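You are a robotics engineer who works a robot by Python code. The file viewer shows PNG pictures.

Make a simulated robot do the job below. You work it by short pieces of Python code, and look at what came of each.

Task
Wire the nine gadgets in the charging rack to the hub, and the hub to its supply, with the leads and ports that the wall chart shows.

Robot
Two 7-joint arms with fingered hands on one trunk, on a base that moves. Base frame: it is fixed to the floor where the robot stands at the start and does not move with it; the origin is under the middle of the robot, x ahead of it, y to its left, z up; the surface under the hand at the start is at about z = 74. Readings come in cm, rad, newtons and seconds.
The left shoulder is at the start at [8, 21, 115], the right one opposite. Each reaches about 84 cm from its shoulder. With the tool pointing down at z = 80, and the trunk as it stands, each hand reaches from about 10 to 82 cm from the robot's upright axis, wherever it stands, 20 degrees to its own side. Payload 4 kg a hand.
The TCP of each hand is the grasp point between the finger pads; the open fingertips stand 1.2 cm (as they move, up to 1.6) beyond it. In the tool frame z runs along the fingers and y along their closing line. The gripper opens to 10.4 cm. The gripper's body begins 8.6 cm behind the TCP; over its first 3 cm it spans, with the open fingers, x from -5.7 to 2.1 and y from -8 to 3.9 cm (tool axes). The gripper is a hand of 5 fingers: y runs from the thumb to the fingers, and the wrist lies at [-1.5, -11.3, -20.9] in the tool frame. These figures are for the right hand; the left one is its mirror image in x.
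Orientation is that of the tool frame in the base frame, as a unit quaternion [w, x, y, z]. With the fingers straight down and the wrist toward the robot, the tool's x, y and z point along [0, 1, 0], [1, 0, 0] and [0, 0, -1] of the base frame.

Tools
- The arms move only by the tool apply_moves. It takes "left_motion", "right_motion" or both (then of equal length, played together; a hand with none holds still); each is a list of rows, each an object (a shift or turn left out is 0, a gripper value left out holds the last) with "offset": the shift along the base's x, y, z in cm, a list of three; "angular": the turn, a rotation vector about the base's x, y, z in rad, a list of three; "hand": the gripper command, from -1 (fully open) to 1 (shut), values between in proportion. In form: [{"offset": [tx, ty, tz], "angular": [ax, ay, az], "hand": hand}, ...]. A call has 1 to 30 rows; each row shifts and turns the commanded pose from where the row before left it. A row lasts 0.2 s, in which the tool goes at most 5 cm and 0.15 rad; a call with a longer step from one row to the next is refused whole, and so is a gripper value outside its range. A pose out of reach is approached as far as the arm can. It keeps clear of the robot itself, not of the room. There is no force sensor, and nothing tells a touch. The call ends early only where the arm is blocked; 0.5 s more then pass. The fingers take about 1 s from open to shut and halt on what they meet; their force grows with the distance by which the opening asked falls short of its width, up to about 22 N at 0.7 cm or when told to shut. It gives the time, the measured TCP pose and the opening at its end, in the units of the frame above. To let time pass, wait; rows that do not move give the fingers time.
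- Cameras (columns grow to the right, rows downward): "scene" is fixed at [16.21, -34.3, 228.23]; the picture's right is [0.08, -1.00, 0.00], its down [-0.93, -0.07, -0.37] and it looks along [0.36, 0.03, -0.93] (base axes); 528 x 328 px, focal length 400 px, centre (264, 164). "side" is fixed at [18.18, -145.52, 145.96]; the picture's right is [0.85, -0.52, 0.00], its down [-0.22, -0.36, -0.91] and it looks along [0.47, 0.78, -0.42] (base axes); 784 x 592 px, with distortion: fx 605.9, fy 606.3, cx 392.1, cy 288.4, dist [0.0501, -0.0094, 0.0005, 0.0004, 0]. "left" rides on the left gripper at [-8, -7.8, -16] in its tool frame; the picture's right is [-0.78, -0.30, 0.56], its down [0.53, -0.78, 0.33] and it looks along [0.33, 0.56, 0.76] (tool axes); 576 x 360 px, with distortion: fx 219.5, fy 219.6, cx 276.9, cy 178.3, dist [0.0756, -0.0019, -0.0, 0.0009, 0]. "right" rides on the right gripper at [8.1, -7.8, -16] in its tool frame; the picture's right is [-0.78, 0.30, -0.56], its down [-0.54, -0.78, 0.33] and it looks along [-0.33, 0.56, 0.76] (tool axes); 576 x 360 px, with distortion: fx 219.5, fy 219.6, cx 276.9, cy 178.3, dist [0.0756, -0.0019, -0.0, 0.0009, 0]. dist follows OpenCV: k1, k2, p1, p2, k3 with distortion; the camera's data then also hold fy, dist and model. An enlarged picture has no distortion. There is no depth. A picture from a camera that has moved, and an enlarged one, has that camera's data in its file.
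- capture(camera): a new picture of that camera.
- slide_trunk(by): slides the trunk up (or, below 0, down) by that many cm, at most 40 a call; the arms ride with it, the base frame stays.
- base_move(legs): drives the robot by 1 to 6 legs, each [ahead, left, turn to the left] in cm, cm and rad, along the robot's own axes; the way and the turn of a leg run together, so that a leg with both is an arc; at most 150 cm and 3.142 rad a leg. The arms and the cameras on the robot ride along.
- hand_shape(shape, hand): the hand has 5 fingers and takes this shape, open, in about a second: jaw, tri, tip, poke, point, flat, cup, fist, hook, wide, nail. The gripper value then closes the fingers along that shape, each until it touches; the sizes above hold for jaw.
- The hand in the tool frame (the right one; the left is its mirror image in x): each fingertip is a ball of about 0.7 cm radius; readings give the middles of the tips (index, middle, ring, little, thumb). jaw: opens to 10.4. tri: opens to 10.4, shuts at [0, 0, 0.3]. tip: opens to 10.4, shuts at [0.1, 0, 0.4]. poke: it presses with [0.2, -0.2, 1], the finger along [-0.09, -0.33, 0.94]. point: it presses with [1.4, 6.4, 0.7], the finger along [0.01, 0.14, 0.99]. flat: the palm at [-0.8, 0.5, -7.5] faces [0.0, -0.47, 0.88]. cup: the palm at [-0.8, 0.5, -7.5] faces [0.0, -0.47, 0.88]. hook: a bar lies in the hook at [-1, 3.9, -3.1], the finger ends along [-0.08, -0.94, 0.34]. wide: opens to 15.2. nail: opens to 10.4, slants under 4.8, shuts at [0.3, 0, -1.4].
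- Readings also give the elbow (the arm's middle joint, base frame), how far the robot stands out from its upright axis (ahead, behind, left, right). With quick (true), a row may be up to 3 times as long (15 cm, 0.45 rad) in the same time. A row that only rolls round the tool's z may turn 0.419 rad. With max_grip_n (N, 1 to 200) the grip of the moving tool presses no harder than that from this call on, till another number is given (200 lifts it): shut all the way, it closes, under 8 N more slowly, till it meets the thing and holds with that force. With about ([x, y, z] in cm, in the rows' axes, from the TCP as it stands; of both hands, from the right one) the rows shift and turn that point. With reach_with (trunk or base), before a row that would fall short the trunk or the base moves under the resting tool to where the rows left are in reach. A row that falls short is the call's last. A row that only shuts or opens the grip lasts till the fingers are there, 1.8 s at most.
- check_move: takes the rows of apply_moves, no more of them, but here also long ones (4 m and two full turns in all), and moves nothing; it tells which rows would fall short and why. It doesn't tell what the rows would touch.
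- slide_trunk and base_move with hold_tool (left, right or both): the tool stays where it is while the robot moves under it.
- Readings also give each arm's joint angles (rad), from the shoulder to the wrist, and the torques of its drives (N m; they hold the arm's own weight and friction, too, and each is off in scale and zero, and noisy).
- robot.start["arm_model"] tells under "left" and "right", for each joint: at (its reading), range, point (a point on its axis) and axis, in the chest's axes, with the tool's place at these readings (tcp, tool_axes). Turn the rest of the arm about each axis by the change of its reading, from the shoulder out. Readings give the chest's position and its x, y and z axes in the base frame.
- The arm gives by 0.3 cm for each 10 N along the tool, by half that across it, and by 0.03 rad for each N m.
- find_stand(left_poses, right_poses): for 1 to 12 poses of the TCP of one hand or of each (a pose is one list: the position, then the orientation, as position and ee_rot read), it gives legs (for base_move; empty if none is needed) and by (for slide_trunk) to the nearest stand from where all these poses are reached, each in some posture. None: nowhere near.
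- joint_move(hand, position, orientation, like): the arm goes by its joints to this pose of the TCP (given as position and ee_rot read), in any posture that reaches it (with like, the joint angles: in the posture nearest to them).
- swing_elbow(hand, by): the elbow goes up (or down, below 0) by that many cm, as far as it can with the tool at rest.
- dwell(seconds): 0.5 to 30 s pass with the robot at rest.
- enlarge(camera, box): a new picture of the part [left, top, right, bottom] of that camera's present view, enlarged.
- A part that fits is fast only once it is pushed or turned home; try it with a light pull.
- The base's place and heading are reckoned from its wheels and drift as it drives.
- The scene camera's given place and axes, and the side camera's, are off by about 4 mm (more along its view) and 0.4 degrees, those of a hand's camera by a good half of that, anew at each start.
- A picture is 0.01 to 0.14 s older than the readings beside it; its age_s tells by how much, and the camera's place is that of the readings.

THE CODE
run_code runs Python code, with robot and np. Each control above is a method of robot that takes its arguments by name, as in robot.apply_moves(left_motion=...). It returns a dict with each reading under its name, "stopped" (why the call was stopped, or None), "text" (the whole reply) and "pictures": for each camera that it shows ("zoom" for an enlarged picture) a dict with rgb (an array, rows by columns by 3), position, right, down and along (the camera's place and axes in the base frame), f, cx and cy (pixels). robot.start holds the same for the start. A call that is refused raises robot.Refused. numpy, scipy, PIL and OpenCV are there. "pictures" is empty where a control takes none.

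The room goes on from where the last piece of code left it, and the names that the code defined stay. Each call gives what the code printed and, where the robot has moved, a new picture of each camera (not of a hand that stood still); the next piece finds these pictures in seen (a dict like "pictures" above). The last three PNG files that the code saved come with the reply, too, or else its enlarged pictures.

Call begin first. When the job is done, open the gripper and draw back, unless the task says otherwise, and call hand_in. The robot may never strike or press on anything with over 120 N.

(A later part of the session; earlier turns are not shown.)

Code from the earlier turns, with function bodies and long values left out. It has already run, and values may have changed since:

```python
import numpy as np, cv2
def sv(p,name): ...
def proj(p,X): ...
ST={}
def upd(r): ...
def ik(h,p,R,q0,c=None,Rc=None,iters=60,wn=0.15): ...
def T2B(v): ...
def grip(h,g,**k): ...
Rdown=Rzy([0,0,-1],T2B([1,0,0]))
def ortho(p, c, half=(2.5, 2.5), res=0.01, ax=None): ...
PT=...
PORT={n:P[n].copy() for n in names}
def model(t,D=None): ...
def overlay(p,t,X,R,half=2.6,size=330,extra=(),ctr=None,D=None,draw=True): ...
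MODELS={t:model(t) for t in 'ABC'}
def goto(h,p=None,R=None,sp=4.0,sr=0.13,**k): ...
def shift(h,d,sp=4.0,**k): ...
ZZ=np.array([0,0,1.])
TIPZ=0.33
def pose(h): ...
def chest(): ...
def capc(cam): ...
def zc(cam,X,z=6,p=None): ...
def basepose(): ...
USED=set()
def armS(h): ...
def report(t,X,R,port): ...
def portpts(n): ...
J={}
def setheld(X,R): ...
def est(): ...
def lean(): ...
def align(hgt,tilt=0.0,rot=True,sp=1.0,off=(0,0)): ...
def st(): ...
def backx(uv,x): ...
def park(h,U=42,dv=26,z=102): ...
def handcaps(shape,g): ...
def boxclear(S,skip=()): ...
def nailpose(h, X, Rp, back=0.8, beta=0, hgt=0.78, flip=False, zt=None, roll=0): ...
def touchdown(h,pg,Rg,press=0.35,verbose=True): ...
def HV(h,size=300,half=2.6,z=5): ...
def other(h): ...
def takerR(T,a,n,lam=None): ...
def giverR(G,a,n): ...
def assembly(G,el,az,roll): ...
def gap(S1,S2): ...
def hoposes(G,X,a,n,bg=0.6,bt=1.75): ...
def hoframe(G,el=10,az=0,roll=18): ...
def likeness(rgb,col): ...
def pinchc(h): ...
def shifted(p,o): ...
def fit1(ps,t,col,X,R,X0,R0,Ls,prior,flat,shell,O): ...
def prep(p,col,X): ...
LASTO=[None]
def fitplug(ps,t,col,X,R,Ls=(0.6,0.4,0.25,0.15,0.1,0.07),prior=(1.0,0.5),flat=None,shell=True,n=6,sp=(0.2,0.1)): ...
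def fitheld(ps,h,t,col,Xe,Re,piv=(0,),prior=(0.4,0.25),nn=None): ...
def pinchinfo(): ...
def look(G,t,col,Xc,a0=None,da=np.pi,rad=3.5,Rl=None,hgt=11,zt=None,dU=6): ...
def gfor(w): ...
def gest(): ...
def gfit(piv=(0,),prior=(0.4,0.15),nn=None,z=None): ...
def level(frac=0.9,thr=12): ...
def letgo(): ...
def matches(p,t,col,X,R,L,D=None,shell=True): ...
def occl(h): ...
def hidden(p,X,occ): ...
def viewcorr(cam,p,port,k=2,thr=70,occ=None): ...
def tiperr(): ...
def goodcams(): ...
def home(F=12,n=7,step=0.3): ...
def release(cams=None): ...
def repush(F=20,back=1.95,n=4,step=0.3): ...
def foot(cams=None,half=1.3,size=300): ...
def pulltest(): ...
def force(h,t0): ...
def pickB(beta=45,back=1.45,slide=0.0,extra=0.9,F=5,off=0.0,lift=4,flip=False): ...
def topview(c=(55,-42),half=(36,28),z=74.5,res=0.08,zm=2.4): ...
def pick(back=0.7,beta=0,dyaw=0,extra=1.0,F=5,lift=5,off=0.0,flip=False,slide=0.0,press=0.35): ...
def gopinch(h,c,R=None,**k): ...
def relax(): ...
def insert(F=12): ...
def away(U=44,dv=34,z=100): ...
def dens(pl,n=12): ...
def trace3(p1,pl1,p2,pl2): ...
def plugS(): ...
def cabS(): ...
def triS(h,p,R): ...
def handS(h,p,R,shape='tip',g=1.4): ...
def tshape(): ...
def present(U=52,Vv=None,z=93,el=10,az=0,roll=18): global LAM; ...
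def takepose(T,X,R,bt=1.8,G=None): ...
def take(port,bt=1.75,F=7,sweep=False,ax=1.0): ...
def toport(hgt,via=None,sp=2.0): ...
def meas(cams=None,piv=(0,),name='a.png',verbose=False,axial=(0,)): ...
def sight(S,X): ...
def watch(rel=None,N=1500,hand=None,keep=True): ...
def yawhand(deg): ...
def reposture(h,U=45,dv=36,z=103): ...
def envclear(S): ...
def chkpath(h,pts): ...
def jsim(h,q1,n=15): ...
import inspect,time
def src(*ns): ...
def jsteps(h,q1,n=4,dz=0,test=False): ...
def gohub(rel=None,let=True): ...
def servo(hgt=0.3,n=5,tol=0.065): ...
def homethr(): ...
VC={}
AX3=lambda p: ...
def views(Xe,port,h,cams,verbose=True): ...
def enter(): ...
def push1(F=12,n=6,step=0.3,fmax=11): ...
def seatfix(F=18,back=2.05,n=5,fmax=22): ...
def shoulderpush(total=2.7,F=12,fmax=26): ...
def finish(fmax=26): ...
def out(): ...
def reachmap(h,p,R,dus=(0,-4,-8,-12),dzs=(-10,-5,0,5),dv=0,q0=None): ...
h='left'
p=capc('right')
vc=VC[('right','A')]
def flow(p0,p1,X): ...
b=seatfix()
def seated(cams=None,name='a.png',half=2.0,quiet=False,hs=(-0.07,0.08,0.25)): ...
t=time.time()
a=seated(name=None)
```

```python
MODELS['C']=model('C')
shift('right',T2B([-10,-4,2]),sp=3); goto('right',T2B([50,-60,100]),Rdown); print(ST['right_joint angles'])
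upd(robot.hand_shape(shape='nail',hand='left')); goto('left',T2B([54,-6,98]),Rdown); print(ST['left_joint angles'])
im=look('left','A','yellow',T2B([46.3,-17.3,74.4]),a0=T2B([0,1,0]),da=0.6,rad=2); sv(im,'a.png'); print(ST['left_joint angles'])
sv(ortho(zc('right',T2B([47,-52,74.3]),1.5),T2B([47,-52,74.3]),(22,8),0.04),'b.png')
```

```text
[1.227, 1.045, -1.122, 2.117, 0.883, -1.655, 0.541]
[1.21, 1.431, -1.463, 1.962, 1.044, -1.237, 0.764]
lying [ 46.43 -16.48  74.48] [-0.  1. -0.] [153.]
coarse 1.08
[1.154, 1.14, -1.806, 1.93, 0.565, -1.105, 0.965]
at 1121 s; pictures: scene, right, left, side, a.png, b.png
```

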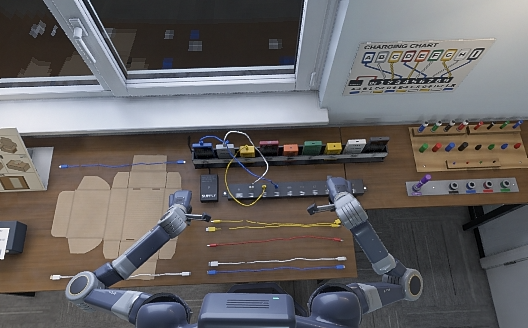

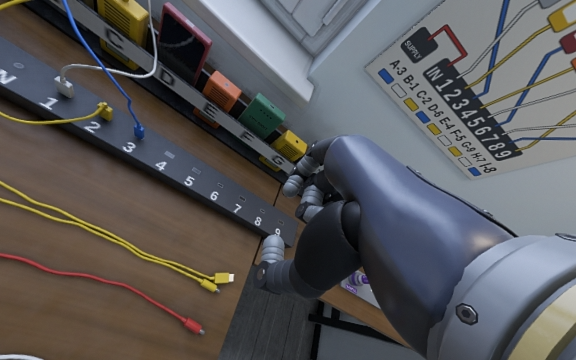

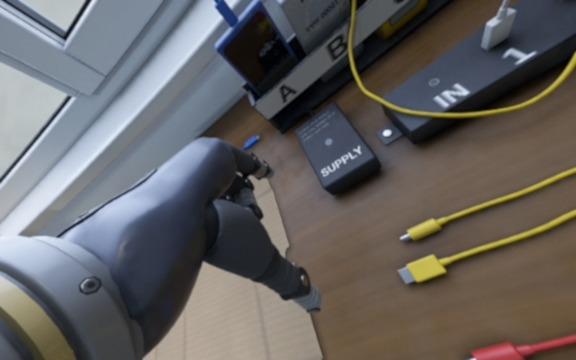

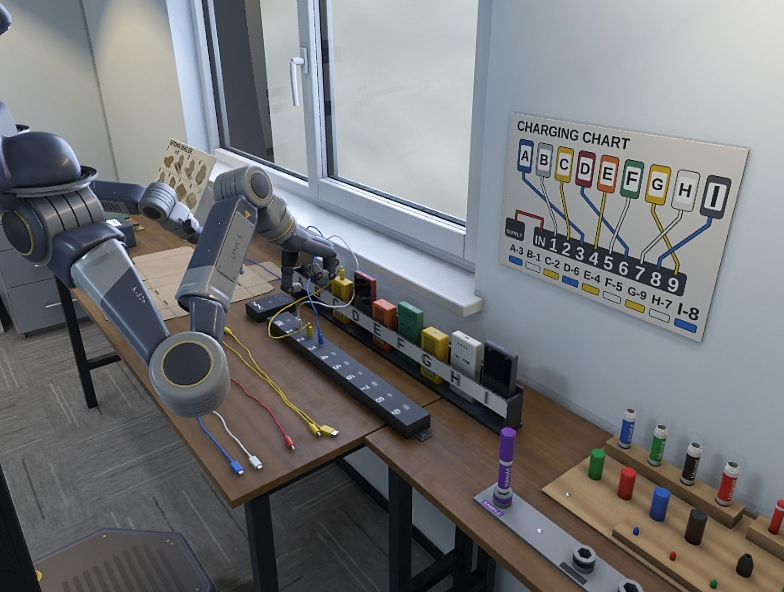

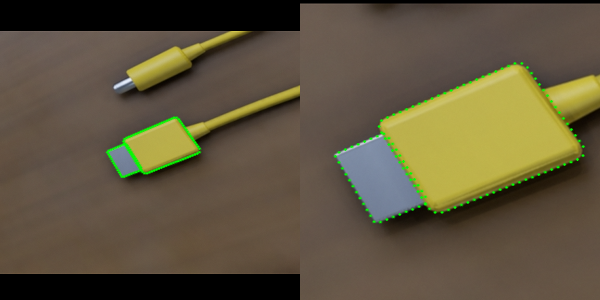

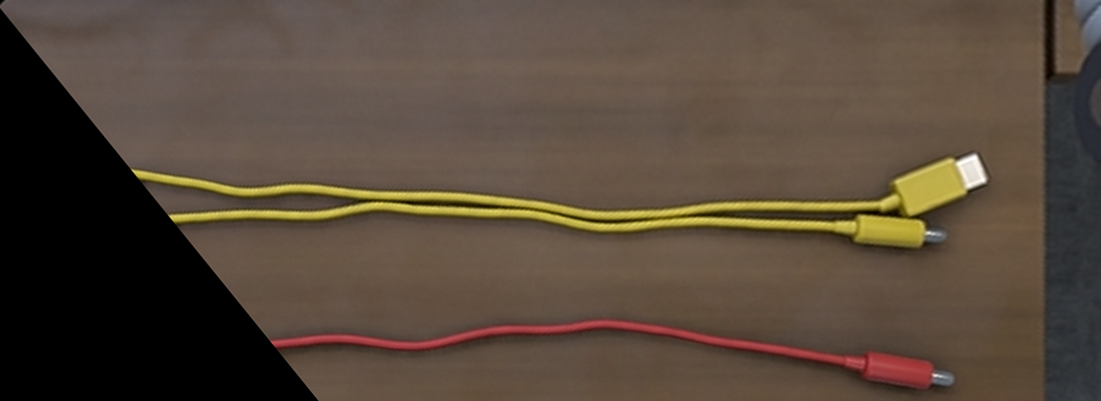

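```python
a=pick(back=0.7,extra=0.85); print(ST['left_joint angles'])
if a is not None and ST['left_opening']>0.9:
    shift('left',T2B([-2,5,1]),sp=1.2)
    b=present(U=52); sv(np.vstack([a,b]) if b is not None else a,'a.png'); print(ST['right_joint angles'])
```

```text
clear {'sup': 4.89, 'hub': 8.58, 'rack': 19.69, 'B': 22.28}
corr [0.03 0.   0.  ] [86.]
down [-0.04 -0.09 -0.2 ] [0.54, 0.7] [-0.53, 5.23, 2.07, 4.1, -0.2, 0.4, 0.02]
opening 1.24 [-0.28, 1.37, -1.44] [-0.27, -1.36, -1.52]
[1.157, 0.902, -2.094, 1.977, 0.154, -1.166, 1.203]
open 1.13 [ 34.3   -0.43 100.17] [ 12.35 -57.07  88.76]
gfit [59. 59.] [ 52.27 -32.39  93.2 ] axis [ 0.05  0.99 -0.1 ] pinch at [-0.23  0.2  -1.26] off [-0.36  0.18]
[1.389, 0.15, -0.853, 2.108, 1.075, -1.761, 1.77]
at 1146 s; pictures: scene, right, left, side, a.png
```

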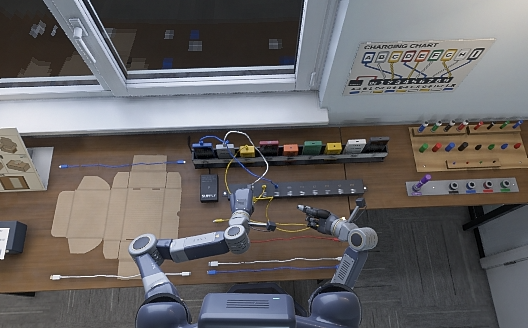

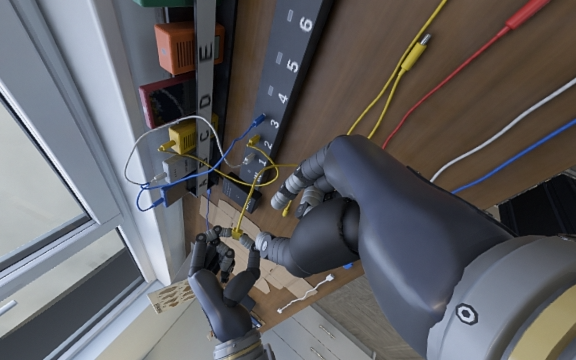

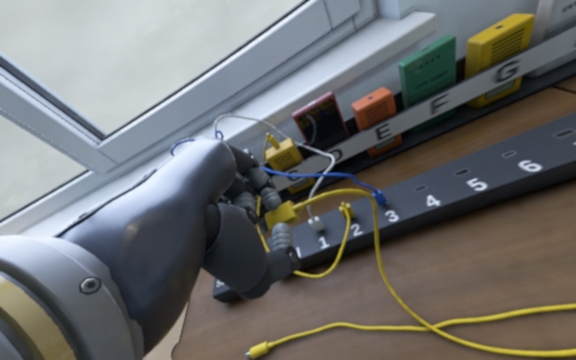

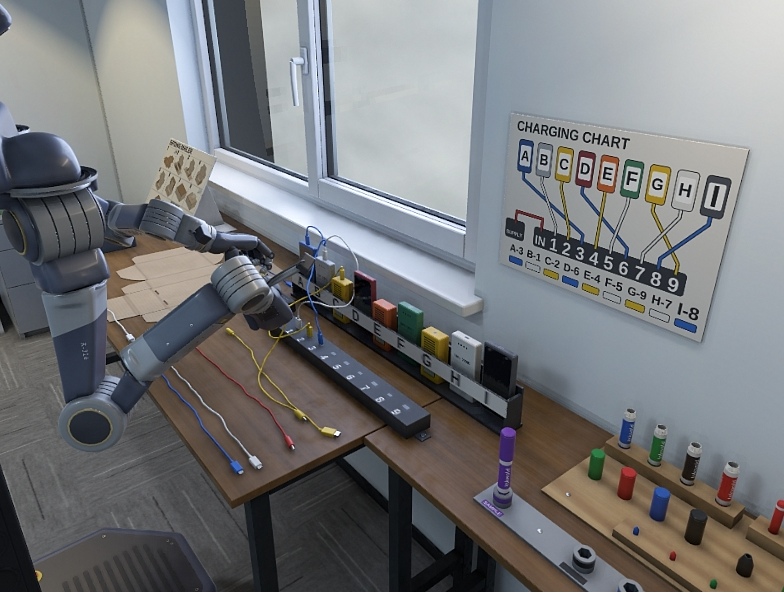

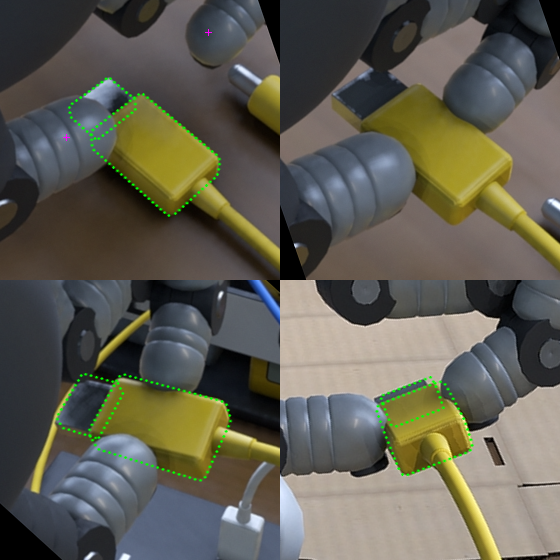

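```python
upd(robot.swing_elbow(hand='right',by=4)); print(ST['right_joint angles'])
im=take('4',bt=2.0,sweep=True)
if im is not None: sv(im,'a.png')
print(ST['right_joint angles'])
```

```text
[1.838, 0.517, -1.51, 2.107, 1.297, -1.403, 1.913]
gap 0.14 0.03 every row is in reach
[1.838, 0.517, -1.51, 2.107, 1.297, -1.403, 1.913]
at 1148 s; pictures: scene, side
```

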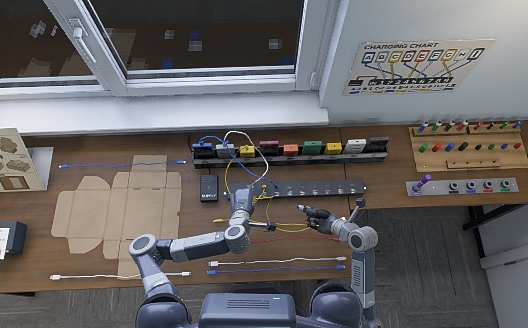

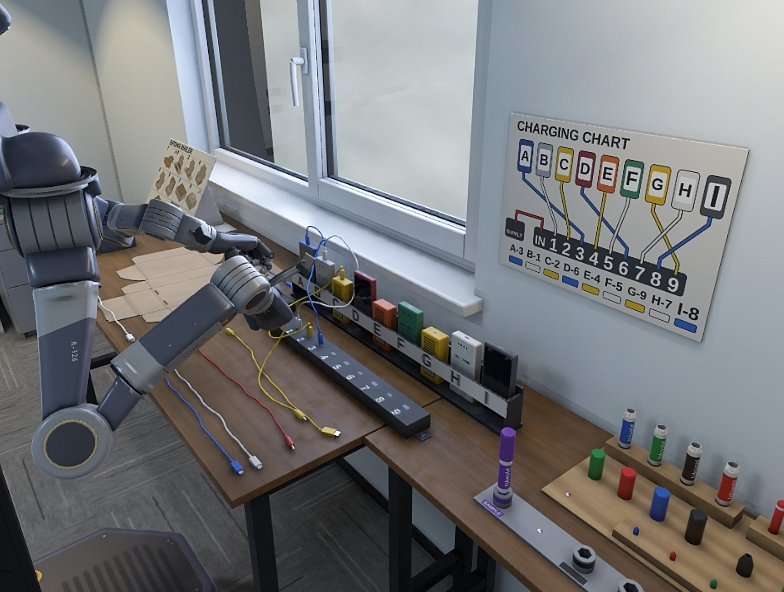

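```python
im=take('4',bt=2.0,sweep=True,ax=1.8)
if im is not None: sv(im,'a.png')
print(ST['right_joint angles'])
```

```text
gap 0.14 0.68 every row is in reach
gfit [47. 40.] [ 52.17 -32.55  93.01] axis [-0.    0.98 -0.18] pinch at [-0.15  0.34 -1.1 ] off [0.04 0.04]
T 0.33 [[0.11, 0.86, 0.31], [-0.79, -0.32, -5.55]] [-0.03, -1.05, 0.32]
[1.751, -0.476, -1.543, 2.004, 0.363, -1.593, 1.607]
at 1157 s; pictures: scene, right, side, a.png
```

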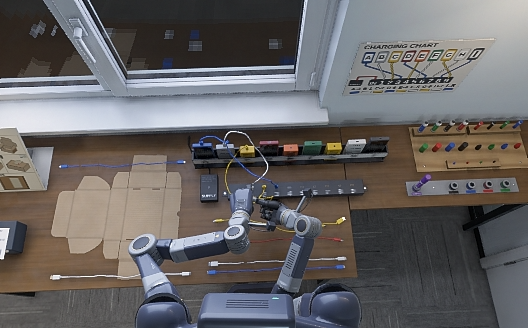

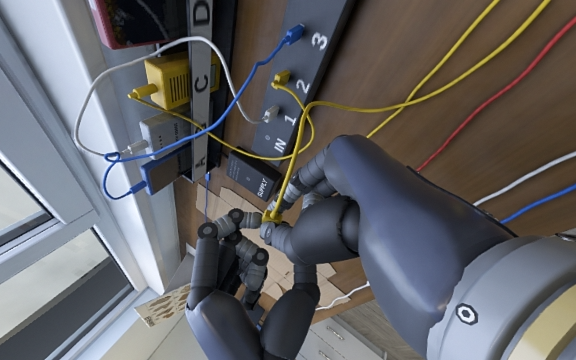

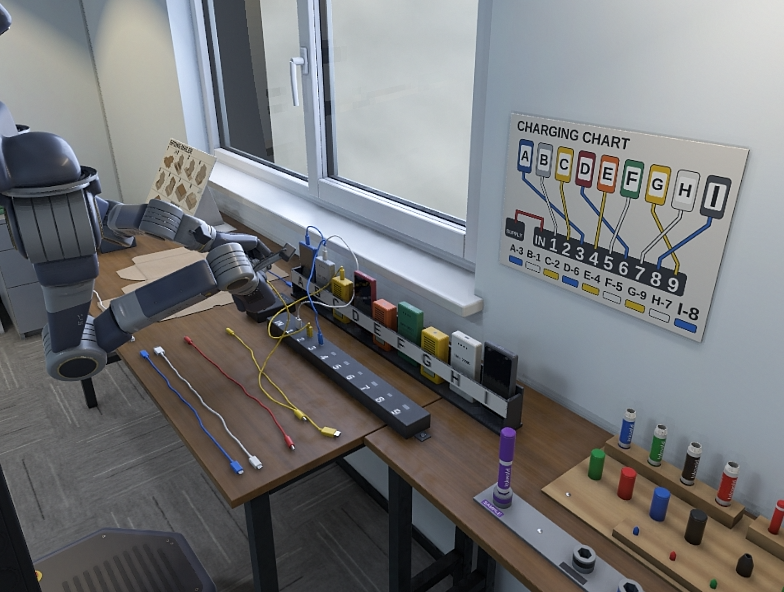

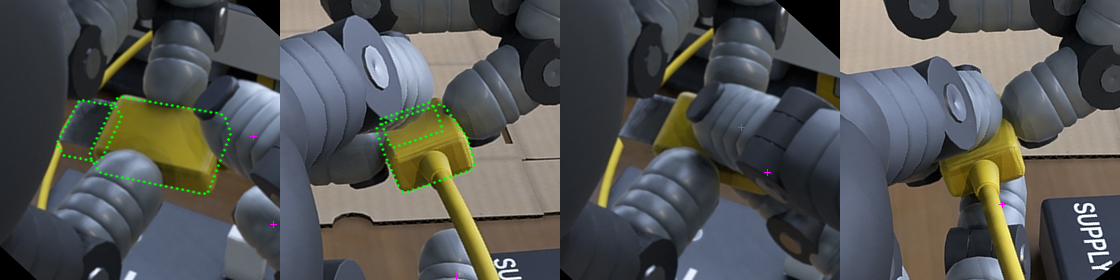

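```python
letgo(); shift('left',T2B([-2,8,3]),sp=3); shift('right',T2B([1,-3,5]),sp=2)
Ri=takerR('right',-ZZ,T2B([-1,0,0]))
q1,e,m,pts=ik('right',T2B([52,-44,96]),Ri,[0.93,0.9,-1.31,2.01,0.75,-1.31,1.0]); print(ST['right_joint angles'],q1.round(2),e,m)
jsteps('right',q1,6,test=True)
```

```text
T open 0.23
[1.861, -0.576, -1.573, 2.018, 0.295, -1.691, 1.534] [ 1.07  0.95 -1.39  2.07  0.83 -1.26  0.98] 1.7505383042967004e-14 0.500547566691544
0.17 [ 49.72 -37.29  90.74] low 87.0 {'hub': 11.99, 'table': 12.95, 'rack': 21.35, 'sup': 21.57} gapother 21.3
0.33 [ 48.29 -39.88  88.32] low 85.6 {'hub': 11.2, 'table': 11.54, 'rack': 21.49, 'E': 22.48} gapother 24.4
0.5 [ 48.08 -42.53  87.8 ] low 85.9 {'hub': 11.24, 'table': 11.83, 'rack': 20.91, 'E': 21.64} gapother 27.1
0.67 [ 48.96 -44.47  89.09] low 87.6 {'hub': 12.57, 'table': 13.57, 'rack': 20.08, 'E': 20.31} gapother 25.7
0.83 [ 50.47 -45.08  91.93] low 90.7 {'hub': 14.62, 'table': 16.64, 'E': 19.56, 'D': 20.06} gapother 23.2
1.0 [ 52. -44.  96.] low 95.0 {'hub': 18.2, 'D': 19.95, 'E': 20.78, 'table': 20.93} gapother 20.3
at 1164 s; pictures: scene, right, left, side
```

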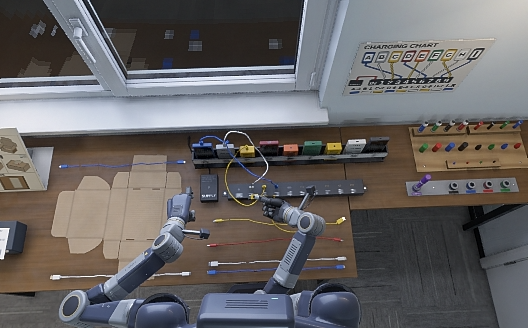

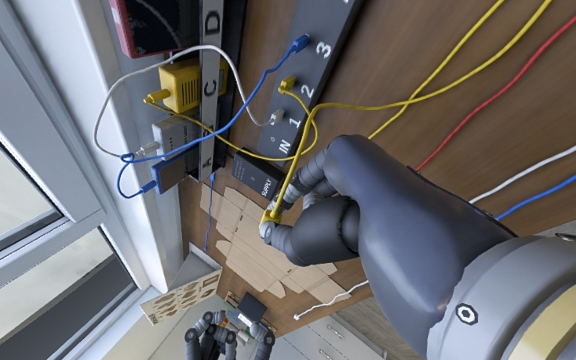

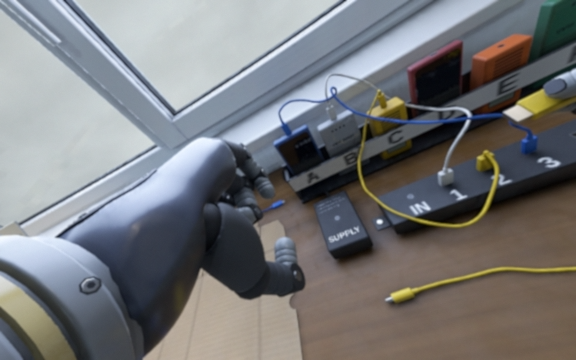

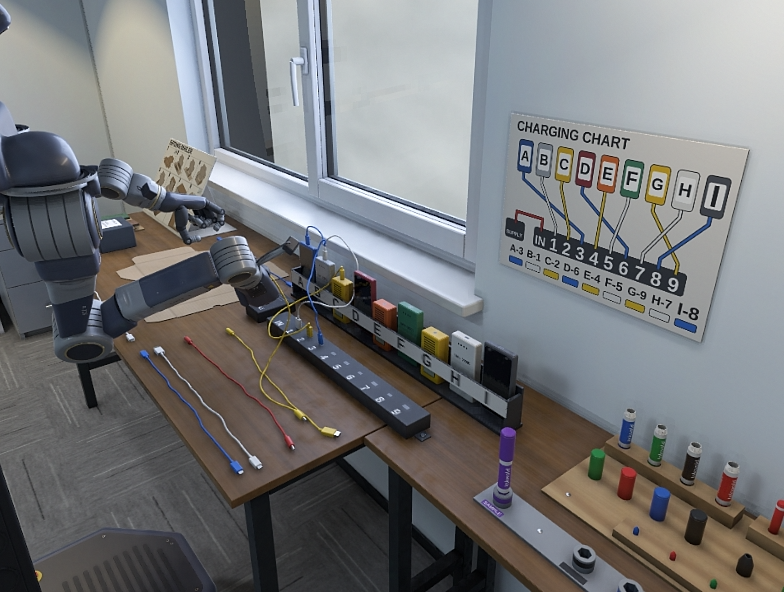

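```python
if jsteps('right',q1,6):
    VC.clear(); gohub(let=False)
```

```text
0.17 [ 49.72 -37.29  90.74] low 87.0 {'hub': 11.99, 'table': 12.95, 'rack': 21.35, 'sup': 21.57} gapother 21.3
   -> [1.738, -0.353, -1.541, 2.032, 0.358, -1.639, 1.421]
0.33 [ 48.29 -39.88  88.32] low 85.6 {'hub': 11.2, 'table': 11.54, 'rack': 21.49, 'E': 22.48} gapother 24.4
   -> [1.576, -0.035, -1.517, 2.04, 0.489, -1.538, 1.382]
0.5 [ 48.08 -42.53  87.8 ] low 85.9 {'hub': 11.24, 'table': 11.83, 'rack': 20.91, 'E': 21.64} gapother 27.1
   -> [1.442, 0.162, -1.445, 2.051, 0.55, -1.492, 1.237]
0.67 [ 48.96 -44.47  89.09] low 87.6 {'hub': 12.57, 'table': 13.57, 'rack': 20.08, 'E': 20.31} gapother 25.6
   -> [1.295, 0.398, -1.388, 2.054, 0.627, -1.449, 1.133]
0.83 [ 50.47 -45.08  91.93] low 90.7 {'hub': 14.62, 'table': 16.64, 'E': 19.56, 'D': 20.06} gapother 23.2
   -> [1.176, 0.658, -1.375, 2.065, 0.719, -1.374, 1.051]
1.0 [ 52. -44.  96.] low 95.0 {'hub': 18.2, 'D': 19.95, 'E': 20.78, 'table': 20.93} gapother 20.3
   -> [1.047, 0.906, -1.342, 2.073, 0.81, -1.311, 0.955]
watch cam at [-23.48  18.79  15.22] [15.62 -0.16 91.25]
  right [('E', [-0.02, 0.16, -0.05], 148), ('IN', [0.02, 0.06, 0.05], 178)]
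  left [('4', [-0.02, -0.16, 0.17], 108), ('5', [-0.02, -0.11, 0.15], 160), ('6', [-0.05, -0.11, 0.13], 144)]
[33. 89. 83. 18.] [] lean 25.0 tip-port [-0.2   0.6   1.93] tilt(U,V) [-3.5  1.1] yaw 2.8
tips tool [0.17, 0.91, 0.5] [0.0, -0.91, 0.32] in plug [ 0.03 -0.98 -1.77] [ 0.15  0.85 -1.76]
at 1180 s; pictures: scene, right, left, side, a.png
```

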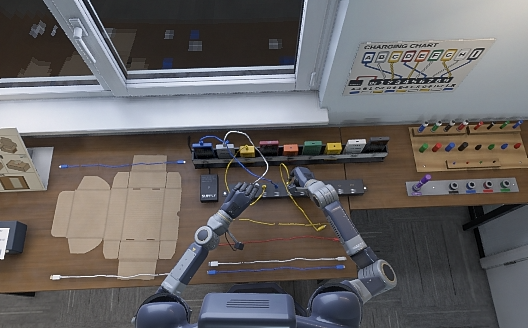

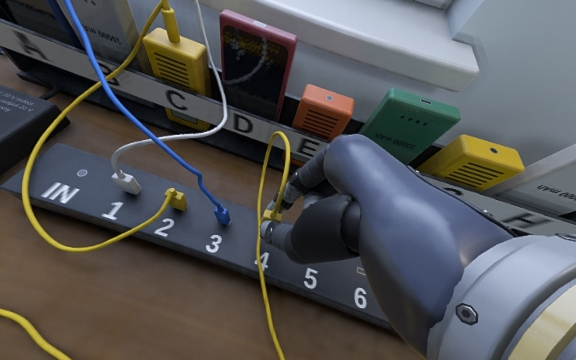

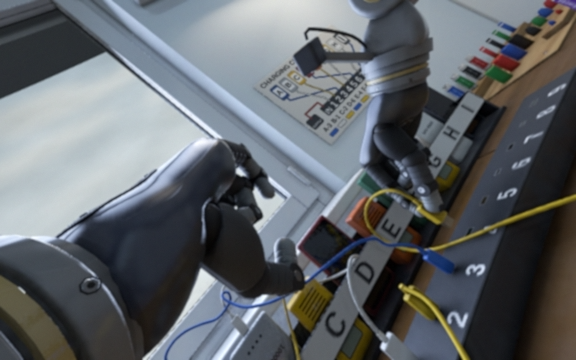

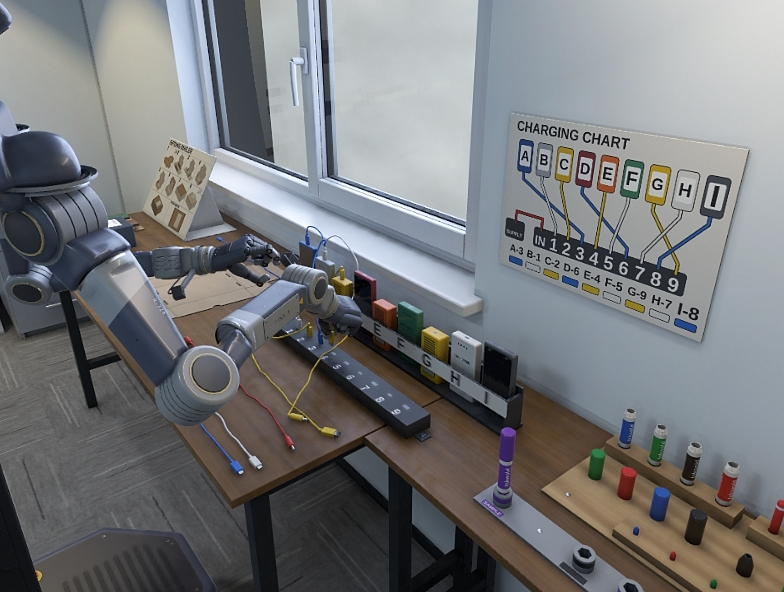

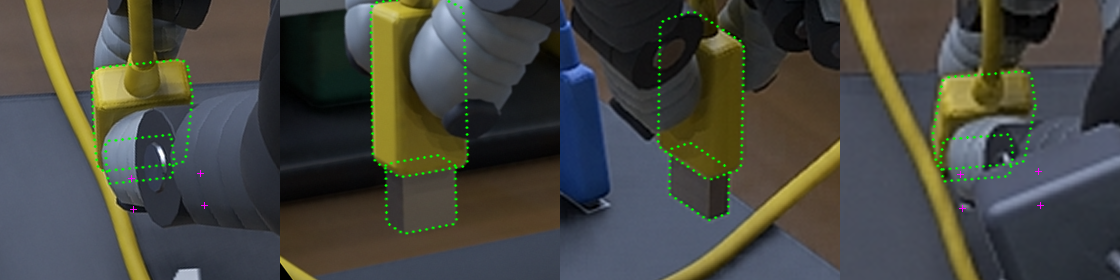

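```python
X=PORT['4']+T2B([0,1.5,1]); PA=zc('right',X,3); PL=zc('left',X,5); PS=zc('side',X,6); PS2=overlay(PS,'A',X,np.eye(3),half=5,size=500,draw=False,ctr=X,extra=portpts('4'))
sv(PA,'a.png'); sv(PL,'b.png'); sv(PS2,'c.png')
```

```text
at 1180 s; pictures: a.png, b.png, c.png
```

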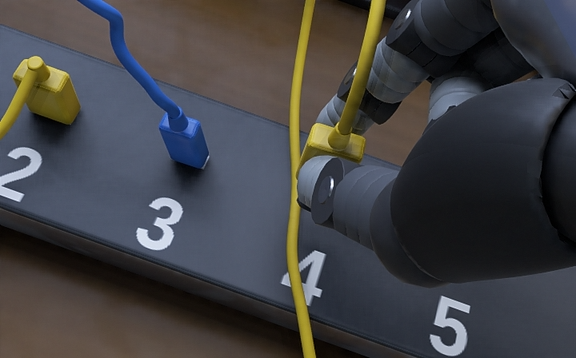

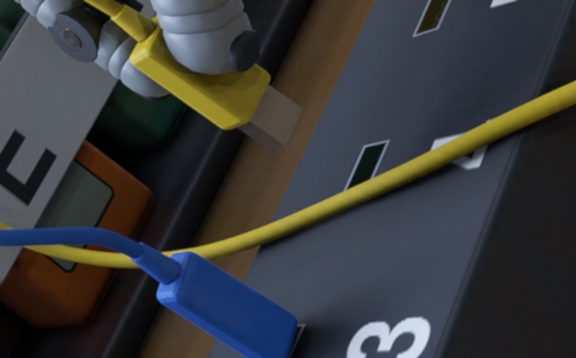

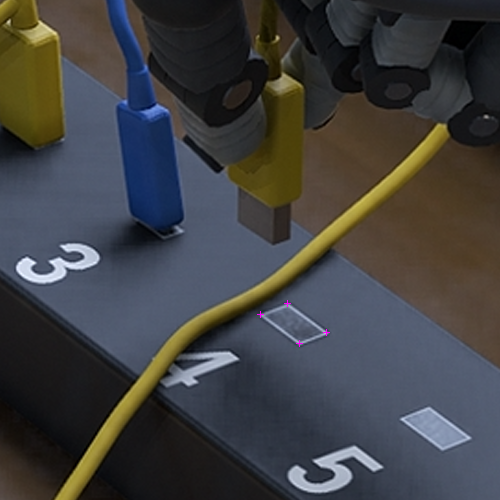

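```python
shift('right',T2B([-0.5,1.8,0.3]),sp=0.8); shift('right',T2B([0,0,2.5]),sp=1); shift('right',T2B([0,0.8,0]),sp=1); shift('right',T2B([0,-0.3,-2.9]),sp=1); align(0.9); a=meas(name=None,verbose=True)
PS2=overlay(zc('side',X,6),'A',X,np.eye(3),half=4,size=560,draw=False,ctr=X,extra=portpts('4')); PL=overlay(zc('left',X,6),'A',X,np.eye(3),half=4,size=560,draw=False,ctr=X,extra=portpts('4')); sv(np.vstack([a,np.hstack([PS2,PL])]),'a.png')
```

```text
right [('E', [0.01, 0.11, 0.0], 148), ('IN', [0.06, 0.05, 0.07], 175)]
  left [('4', [-0.01, -0.15, 0.18], 111), ('5', [-0.02, -0.11, 0.15], 150), ('6', [-0.04, -0.12, 0.17], 140)]
[40. 84. 75. 21.] [] lean 24.5 tip-port [-0.02 -0.01  0.96] tilt(U,V) [0.1 0.3] yaw 0.6
at 1185 s; pictures: scene, right, side, a.png
```

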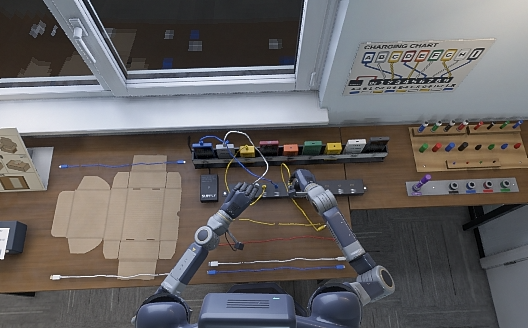

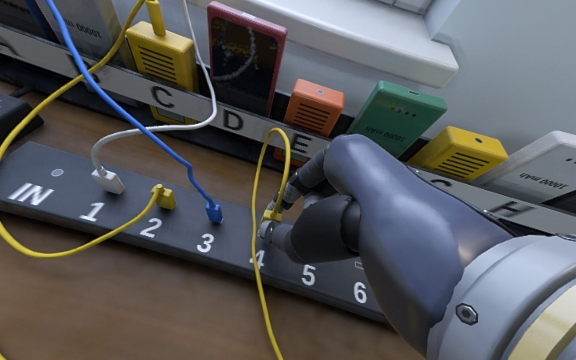

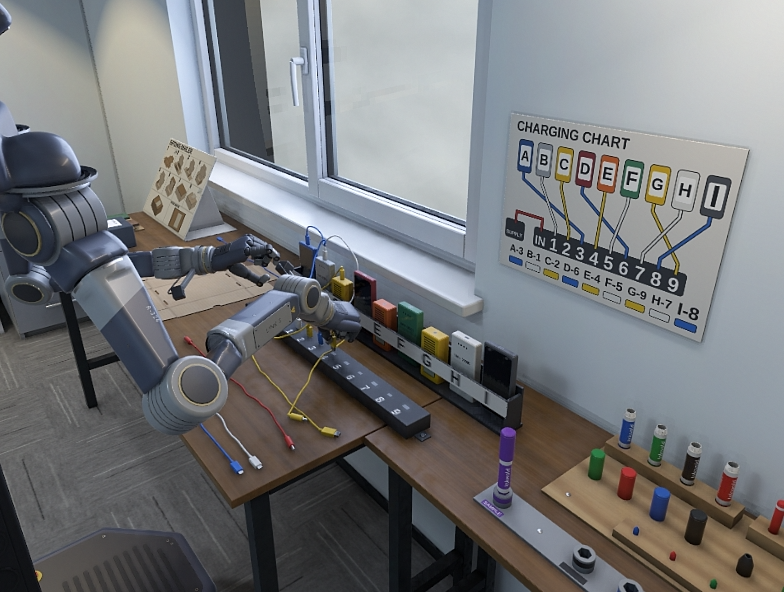

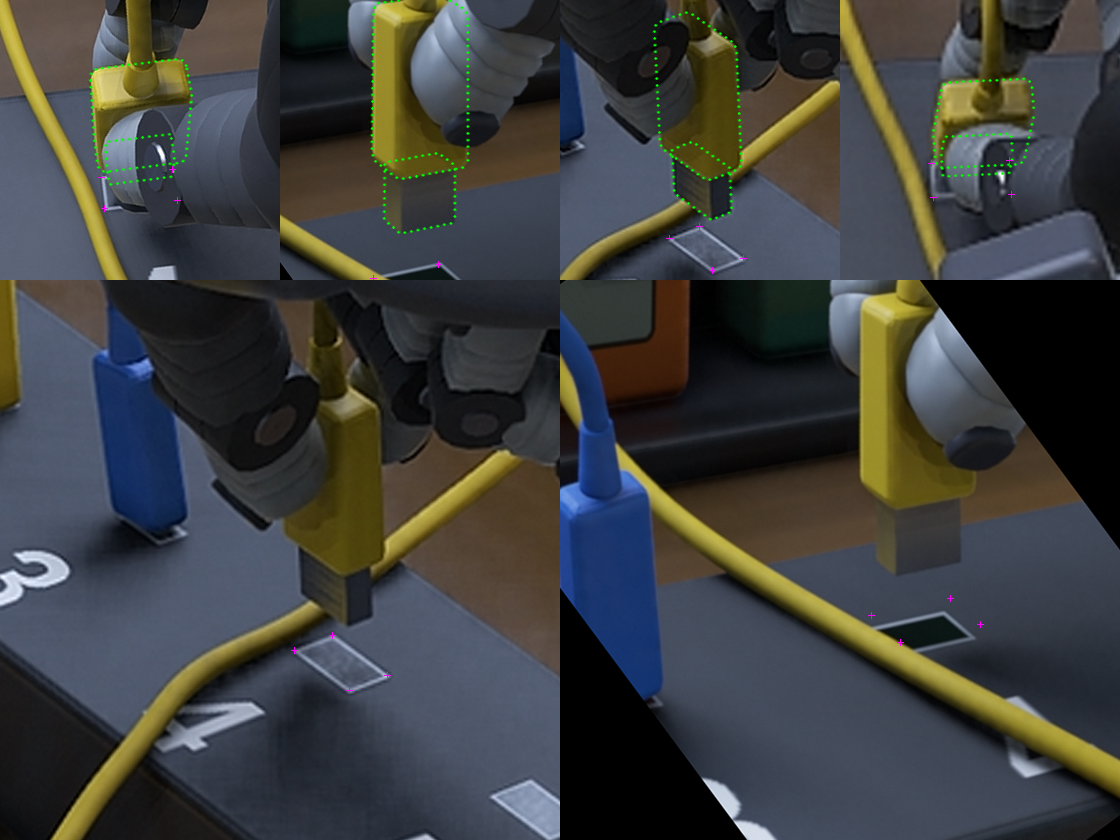

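```python
ok=insert(F=12)
```

```text
[37. 99. 71. 20.] [] lean 24.4 tip-port [-0.14 -0.04  0.14] tilt(U,V) [-0.1  0.2] yaw 1.5
[38. 94. 75. 22.] [] lean 24.4 tip-port [ 0.02 -0.04  0.34] tilt(U,V) [-0.3  0.2] yaw 1.6
[41. 97. 66. 21.] [] lean 24.4 tip-port [-0.05 -0.01  0.11] tilt(U,V) [-0.4  0.4] yaw 1.3
[39. 73. 47. 20.] [] lean 24.7 tip-port [-0.02  0.02 -0.15] tilt(U,V) [-0.7  0.6] yaw 1.2
[37. 70. 48. 20.] [] lean 24.6 tip-port [-0.02 -0.01 -0.25] tilt(U,V) [-1.2  0.3] yaw 0.9
   gap 0.65 f [-0.4 -0.1 -4.8] pinch [ 0.19 -0.14 -1.65]
[35. 68. 46. 17.] [] lean 24.7 tip-port [-0.01 -0.01 -0.41] tilt(U,V) [-0.9 -0.4] yaw 0.3
   gap 0.49 f [-3.  -0.9 -7.2] pinch [ 0.19  0.03 -1.47]
[31. 64. 45. 16.] [] lean 24.7 tip-port [-0.01 -0.04 -0.46] tilt(U,V) [-2.  -4.6] yaw 2.7
   gap 0.44 f [ 2.1  2.6 -9. ] pinch [ 0.51  0.01 -1.48]
[26. 55. 44. 11.] [] lean 24.7 tip-port [-0.01 -0.05 -0.51] tilt(U,V) [-1.4 -7.7] yaw 2.7
   gap 0.39 f [ 1.1  2.1 -9.9] pinch [ 0.67 -0.15 -1.25]
[31. 50. 41. 12.] [] lean 25.0 tip-port [-0.02 -0.05 -0.67] tilt(U,V) [-2.  -6.1] yaw 1.7
   gap 0.23 f [  3.    1.4 -13.1] pinch [ 0.54 -0.18 -1.1 ]
seated: gap 0.21 [68. 66. 49. 31.] tip-port [-0.03 -0.06 -0.69] tilt(U,V) [-2.1 -5.8] yaw 0.5
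   push [[-2.0, -6.0], (10, 0.22, [1.0, -7.0]), (12, 0.07, [-1.0, -4.0]), (16, 0.06, [-0.0, -4.0]), (18, -0.01, [-1.0, 0.0]), (26, -0.0, [-2.0, 0.0]), (28, -0.01, [-2.0, 0.0])] pinch z 2.88
seated: gap 0.0 [62. 72. 55. 34.] tip-port [ 0.01 -0.01 -0.9 ] tilt(U,V) [3.6 0. ] yaw 0.7
insert True
at 1207 s; pictures: scene, right, side, a.png
```

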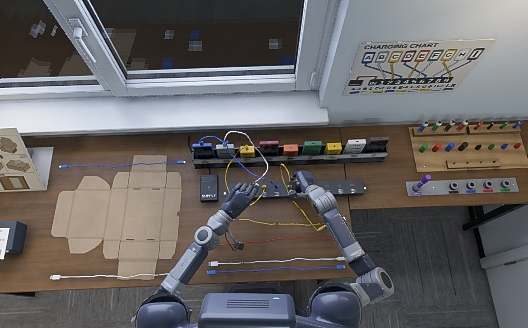

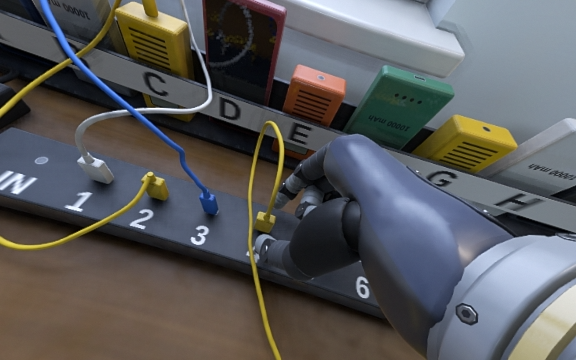

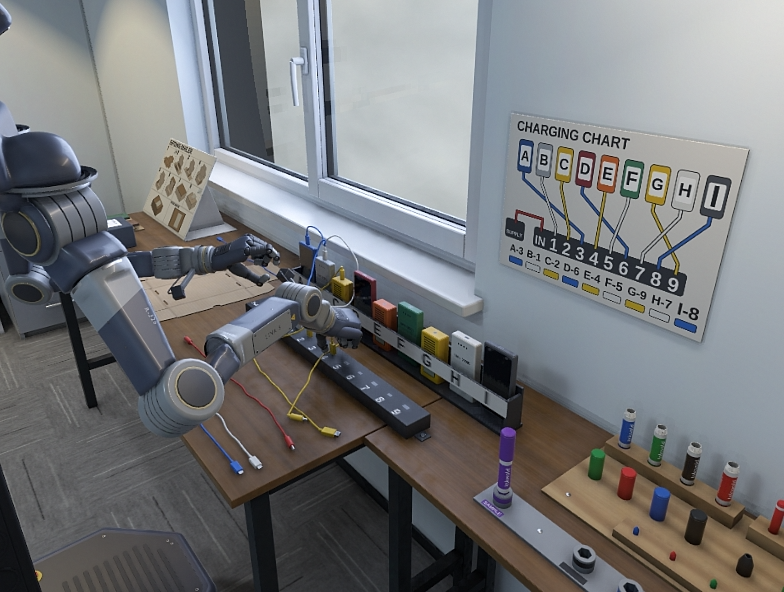

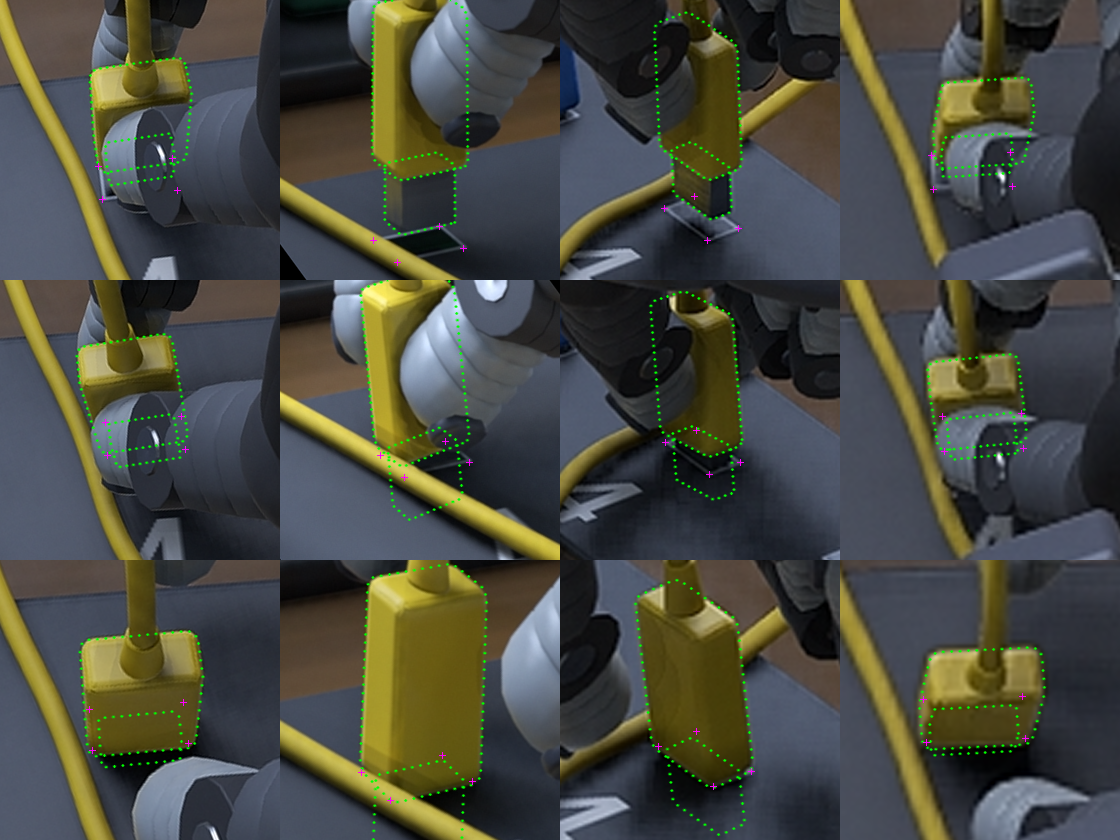

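```python
a=out(); USED.add('4'); shift('right',T2B([-1.5,-1.5,2.5]),sp=1.2); shift('right',T2B([-4,-1,5]),sp=2)
J4=dict(J); ims=[]
def check(port,col,cams=('right','left','side'),h='right'):
    J0=dict(J); J.update(port=port,t=PT[port],col=col,h=J.get('h',h)); print(port,end=' '); im=seated(cams,name=None); r=(J['X'],J['R']); J.clear(); J.update(J0); return im
sv(np.vstack([check('2','yellow'),check('3','blue'),check('4','yellow')]),'a.png')
```

```text
seated: gap 0.02 [60. 74. 34. 34.] tip-port [-0.    0.01 -0.88] tilt(U,V) [3.4 0.4] yaw 1.3
2 seated: gap -0.01 [65. 74. 43.] tip-port [-0.03 -0.02 -0.91] tilt(U,V) [-0.3  0.2] yaw -0.8
3 seated: gap 0.08 [48. 68. 61.] tip-port [-0.04 -0.07 -0.56] tilt(U,V) [ 0.1 -7.2] yaw -1.1
4 seated: gap 0.0 [61. 75. 54.] tip-port [ 0.01  0.01 -0.89] tilt(U,V) [3.5 0.6] yaw 1.3
at 1210 s; pictures: scene, right, side, a.png
```

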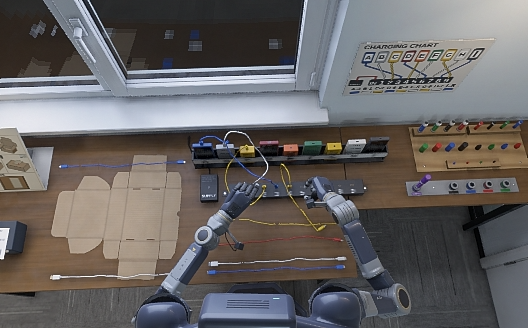

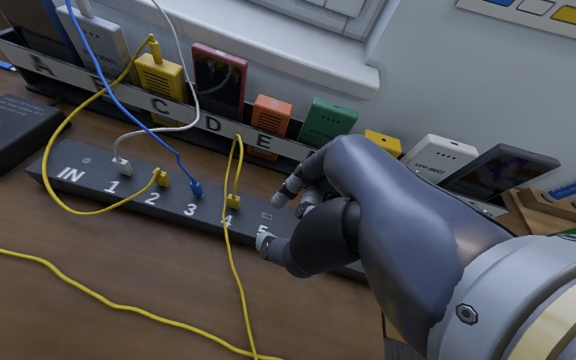

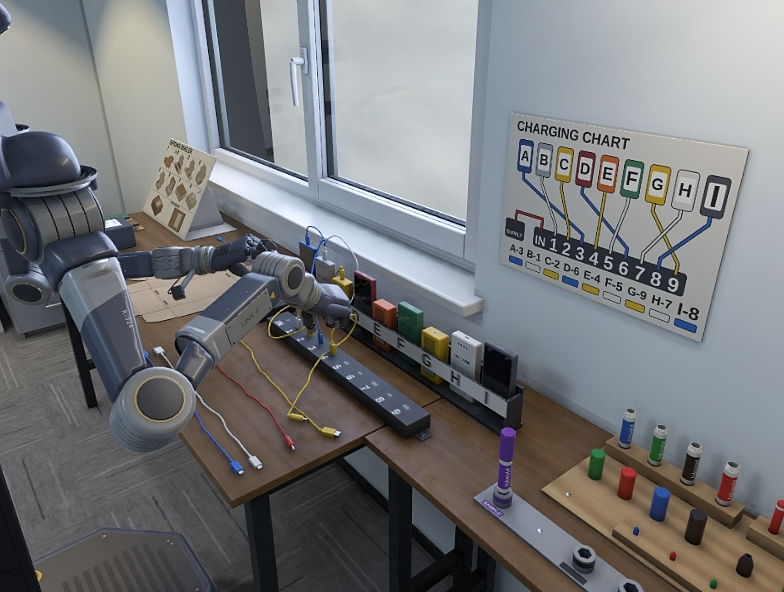

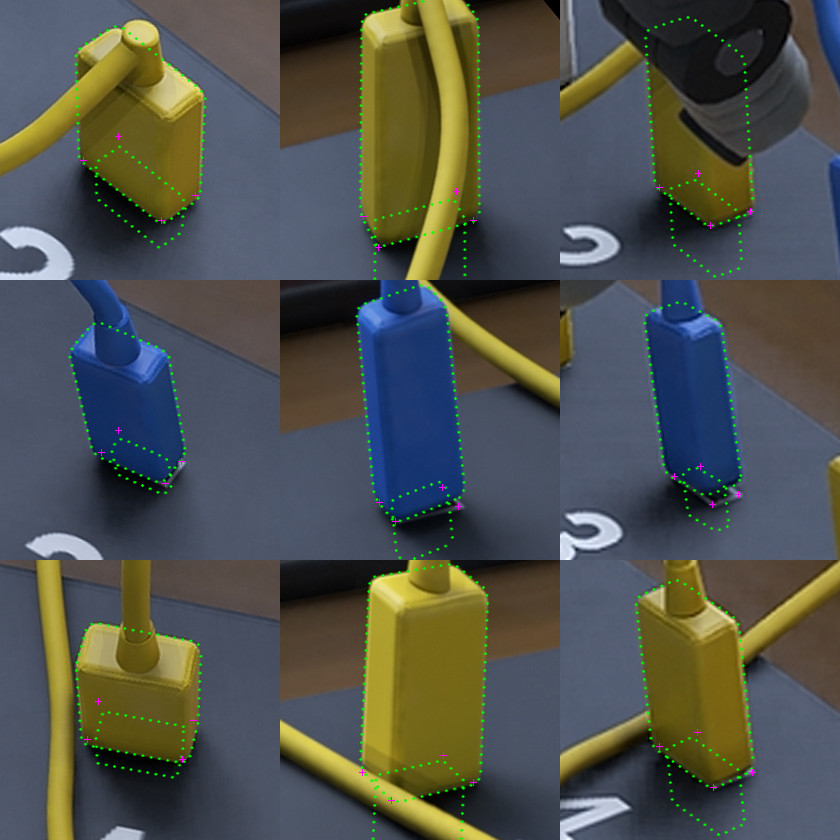

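```python
J.update(port='3',t='C',col='blue',h='right',cams=('right','left','side')); seated(name=None)
R3=takerR('right',-ZZ,T2B([-1,0,0]),lam=np.radians(8)); c=J['X']-2.05*J['R'][:,2]; p3=c-R3@[0,0,TIPZ]
S=handS('right',p3,R3,'tip',1.8); print(boxclear(S),chkpath('right',[(p3+T2B([-4,-2,8]),R3),(p3,R3)]), gap(S,handS('left',*pose('left'))))
grip('right',0.58); goto('right',p3+T2B([-5,-1.5,7]),R3,sp=2,sr=0.08); goto('right',p3+T2B([0,-0.8,4]),R3,sp=1.5); goto('right',p3+T2B([0,-0.6,0.6]),R3,sp=1); a=seated(name=None)
b=seatfix(); sv(np.vstack([a,b]),'a.png')
```

```text
seated: gap 0.09 [48. 69. 60.] tip-port [-0.03 -0.07 -0.56] tilt(U,V) [ 0.1 -7.2] yaw -1.0
{'hub': 1.42, 'table': 4.69, 'rack': 5.55, 'E': 7.45} every row is in reach -0.43392014319751304
seated: gap 0.08 [37. 73. 64.] tip-port [-0.04 -0.06 -0.57] tilt(U,V) [-0.3 -6.6] yaw -0.6
   fix [(8, 0.07, [-1.0, -3.0]), (13, -0.04, [-1.0, -0.0]), (19, -0.07, [-2.0, -1.0])]
seated: gap -0.05 [44. 46. 61.] tip-port [-0.04 -0.04 -0.7 ] tilt(U,V) [-0.9  0.1] yaw 1.8
at 1224 s; pictures: scene, right, side, a.png
```

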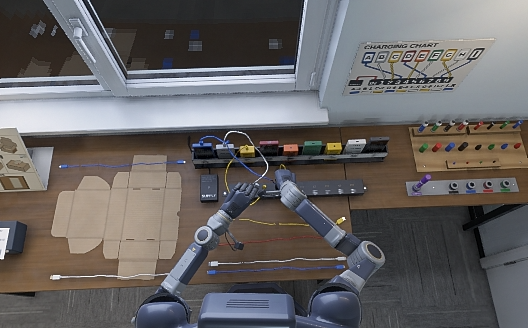

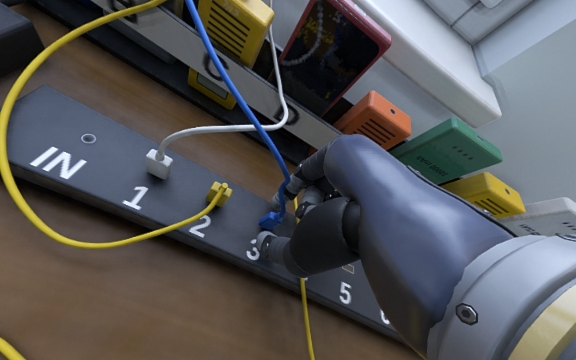

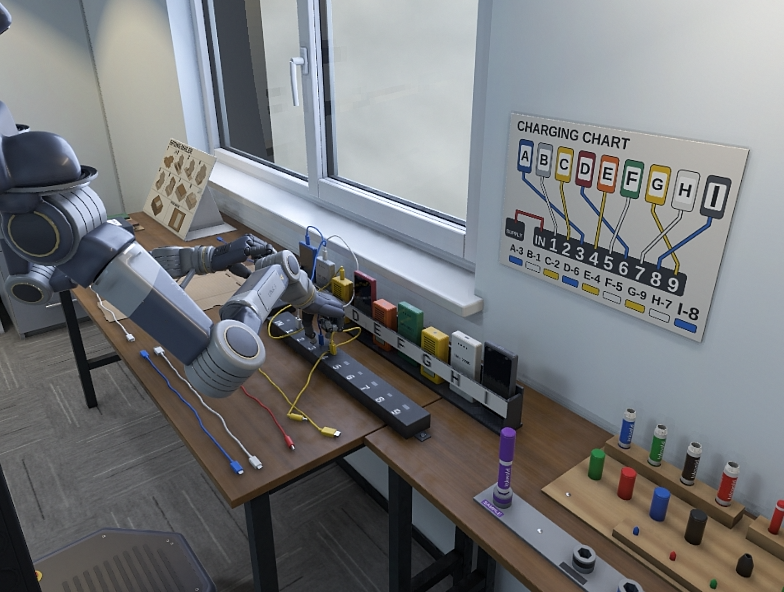

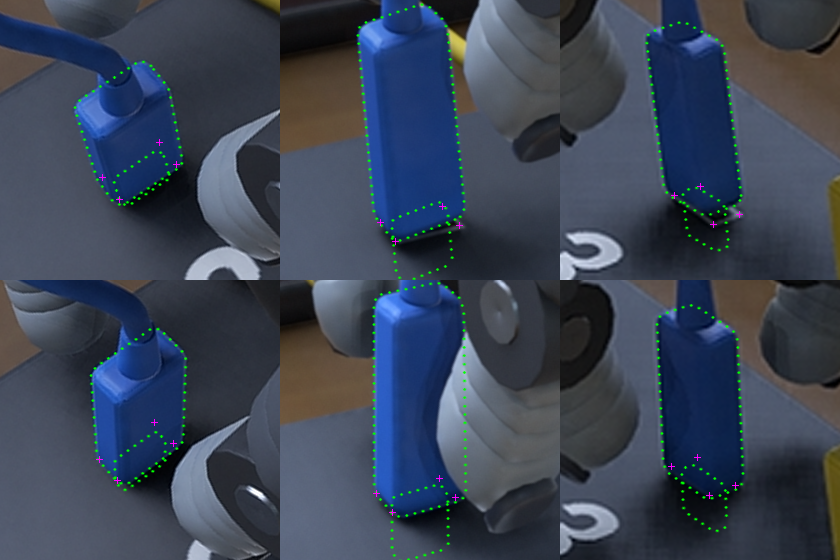

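```python
shift('right',T2B([0,-0.8,1.0]),sp=1); shift('right',T2B([-0.3,-1.0,3.5]),sp=1.2); shift('right',T2B([-5,-4,4]),sp=2); a=check('3','blue')
shift('left',T2B([-3,8,6]),sp=3); goto('left',T2B([50,-3,100]),Rdown); print(ST['left_joint angles'])
goto('right',T2B([52,-66,96]),Rdown); upd(robot.hand_shape(shape='nail',hand='right'))
im=look('right','B','yellow',T2B([46,-60.5,74.5]),a0=T2B([0,-1,0]),da=1.2,rad=3,dU=5); sv(im,'a.png'); print(ST['right_joint angles'])
sv(ortho(zc('right',T2B([47,-60,74.3]),1.5),T2B([47,-60,74.3]),(12,8),0.03),'b.png')
```

```text
3 seated: gap -0.05 [45. 66. 61.] tip-port [-0.03 -0.04 -0.7 ] tilt(U,V) [-0.7 -0.1] yaw 2.0
[1.414, 1.669, -1.545, 2.073, 1.232, -1.045, 0.773]
lying [ 45.64 -61.19  74.63] [ 0.5  -0.86  0.  ] [126.]
coarse 0.99
[1.604, 0.913, -1.609, 1.868, 0.761, -1.098, 0.267]
at 1240 s; pictures: scene, right, left, side, a.png, b.png
```

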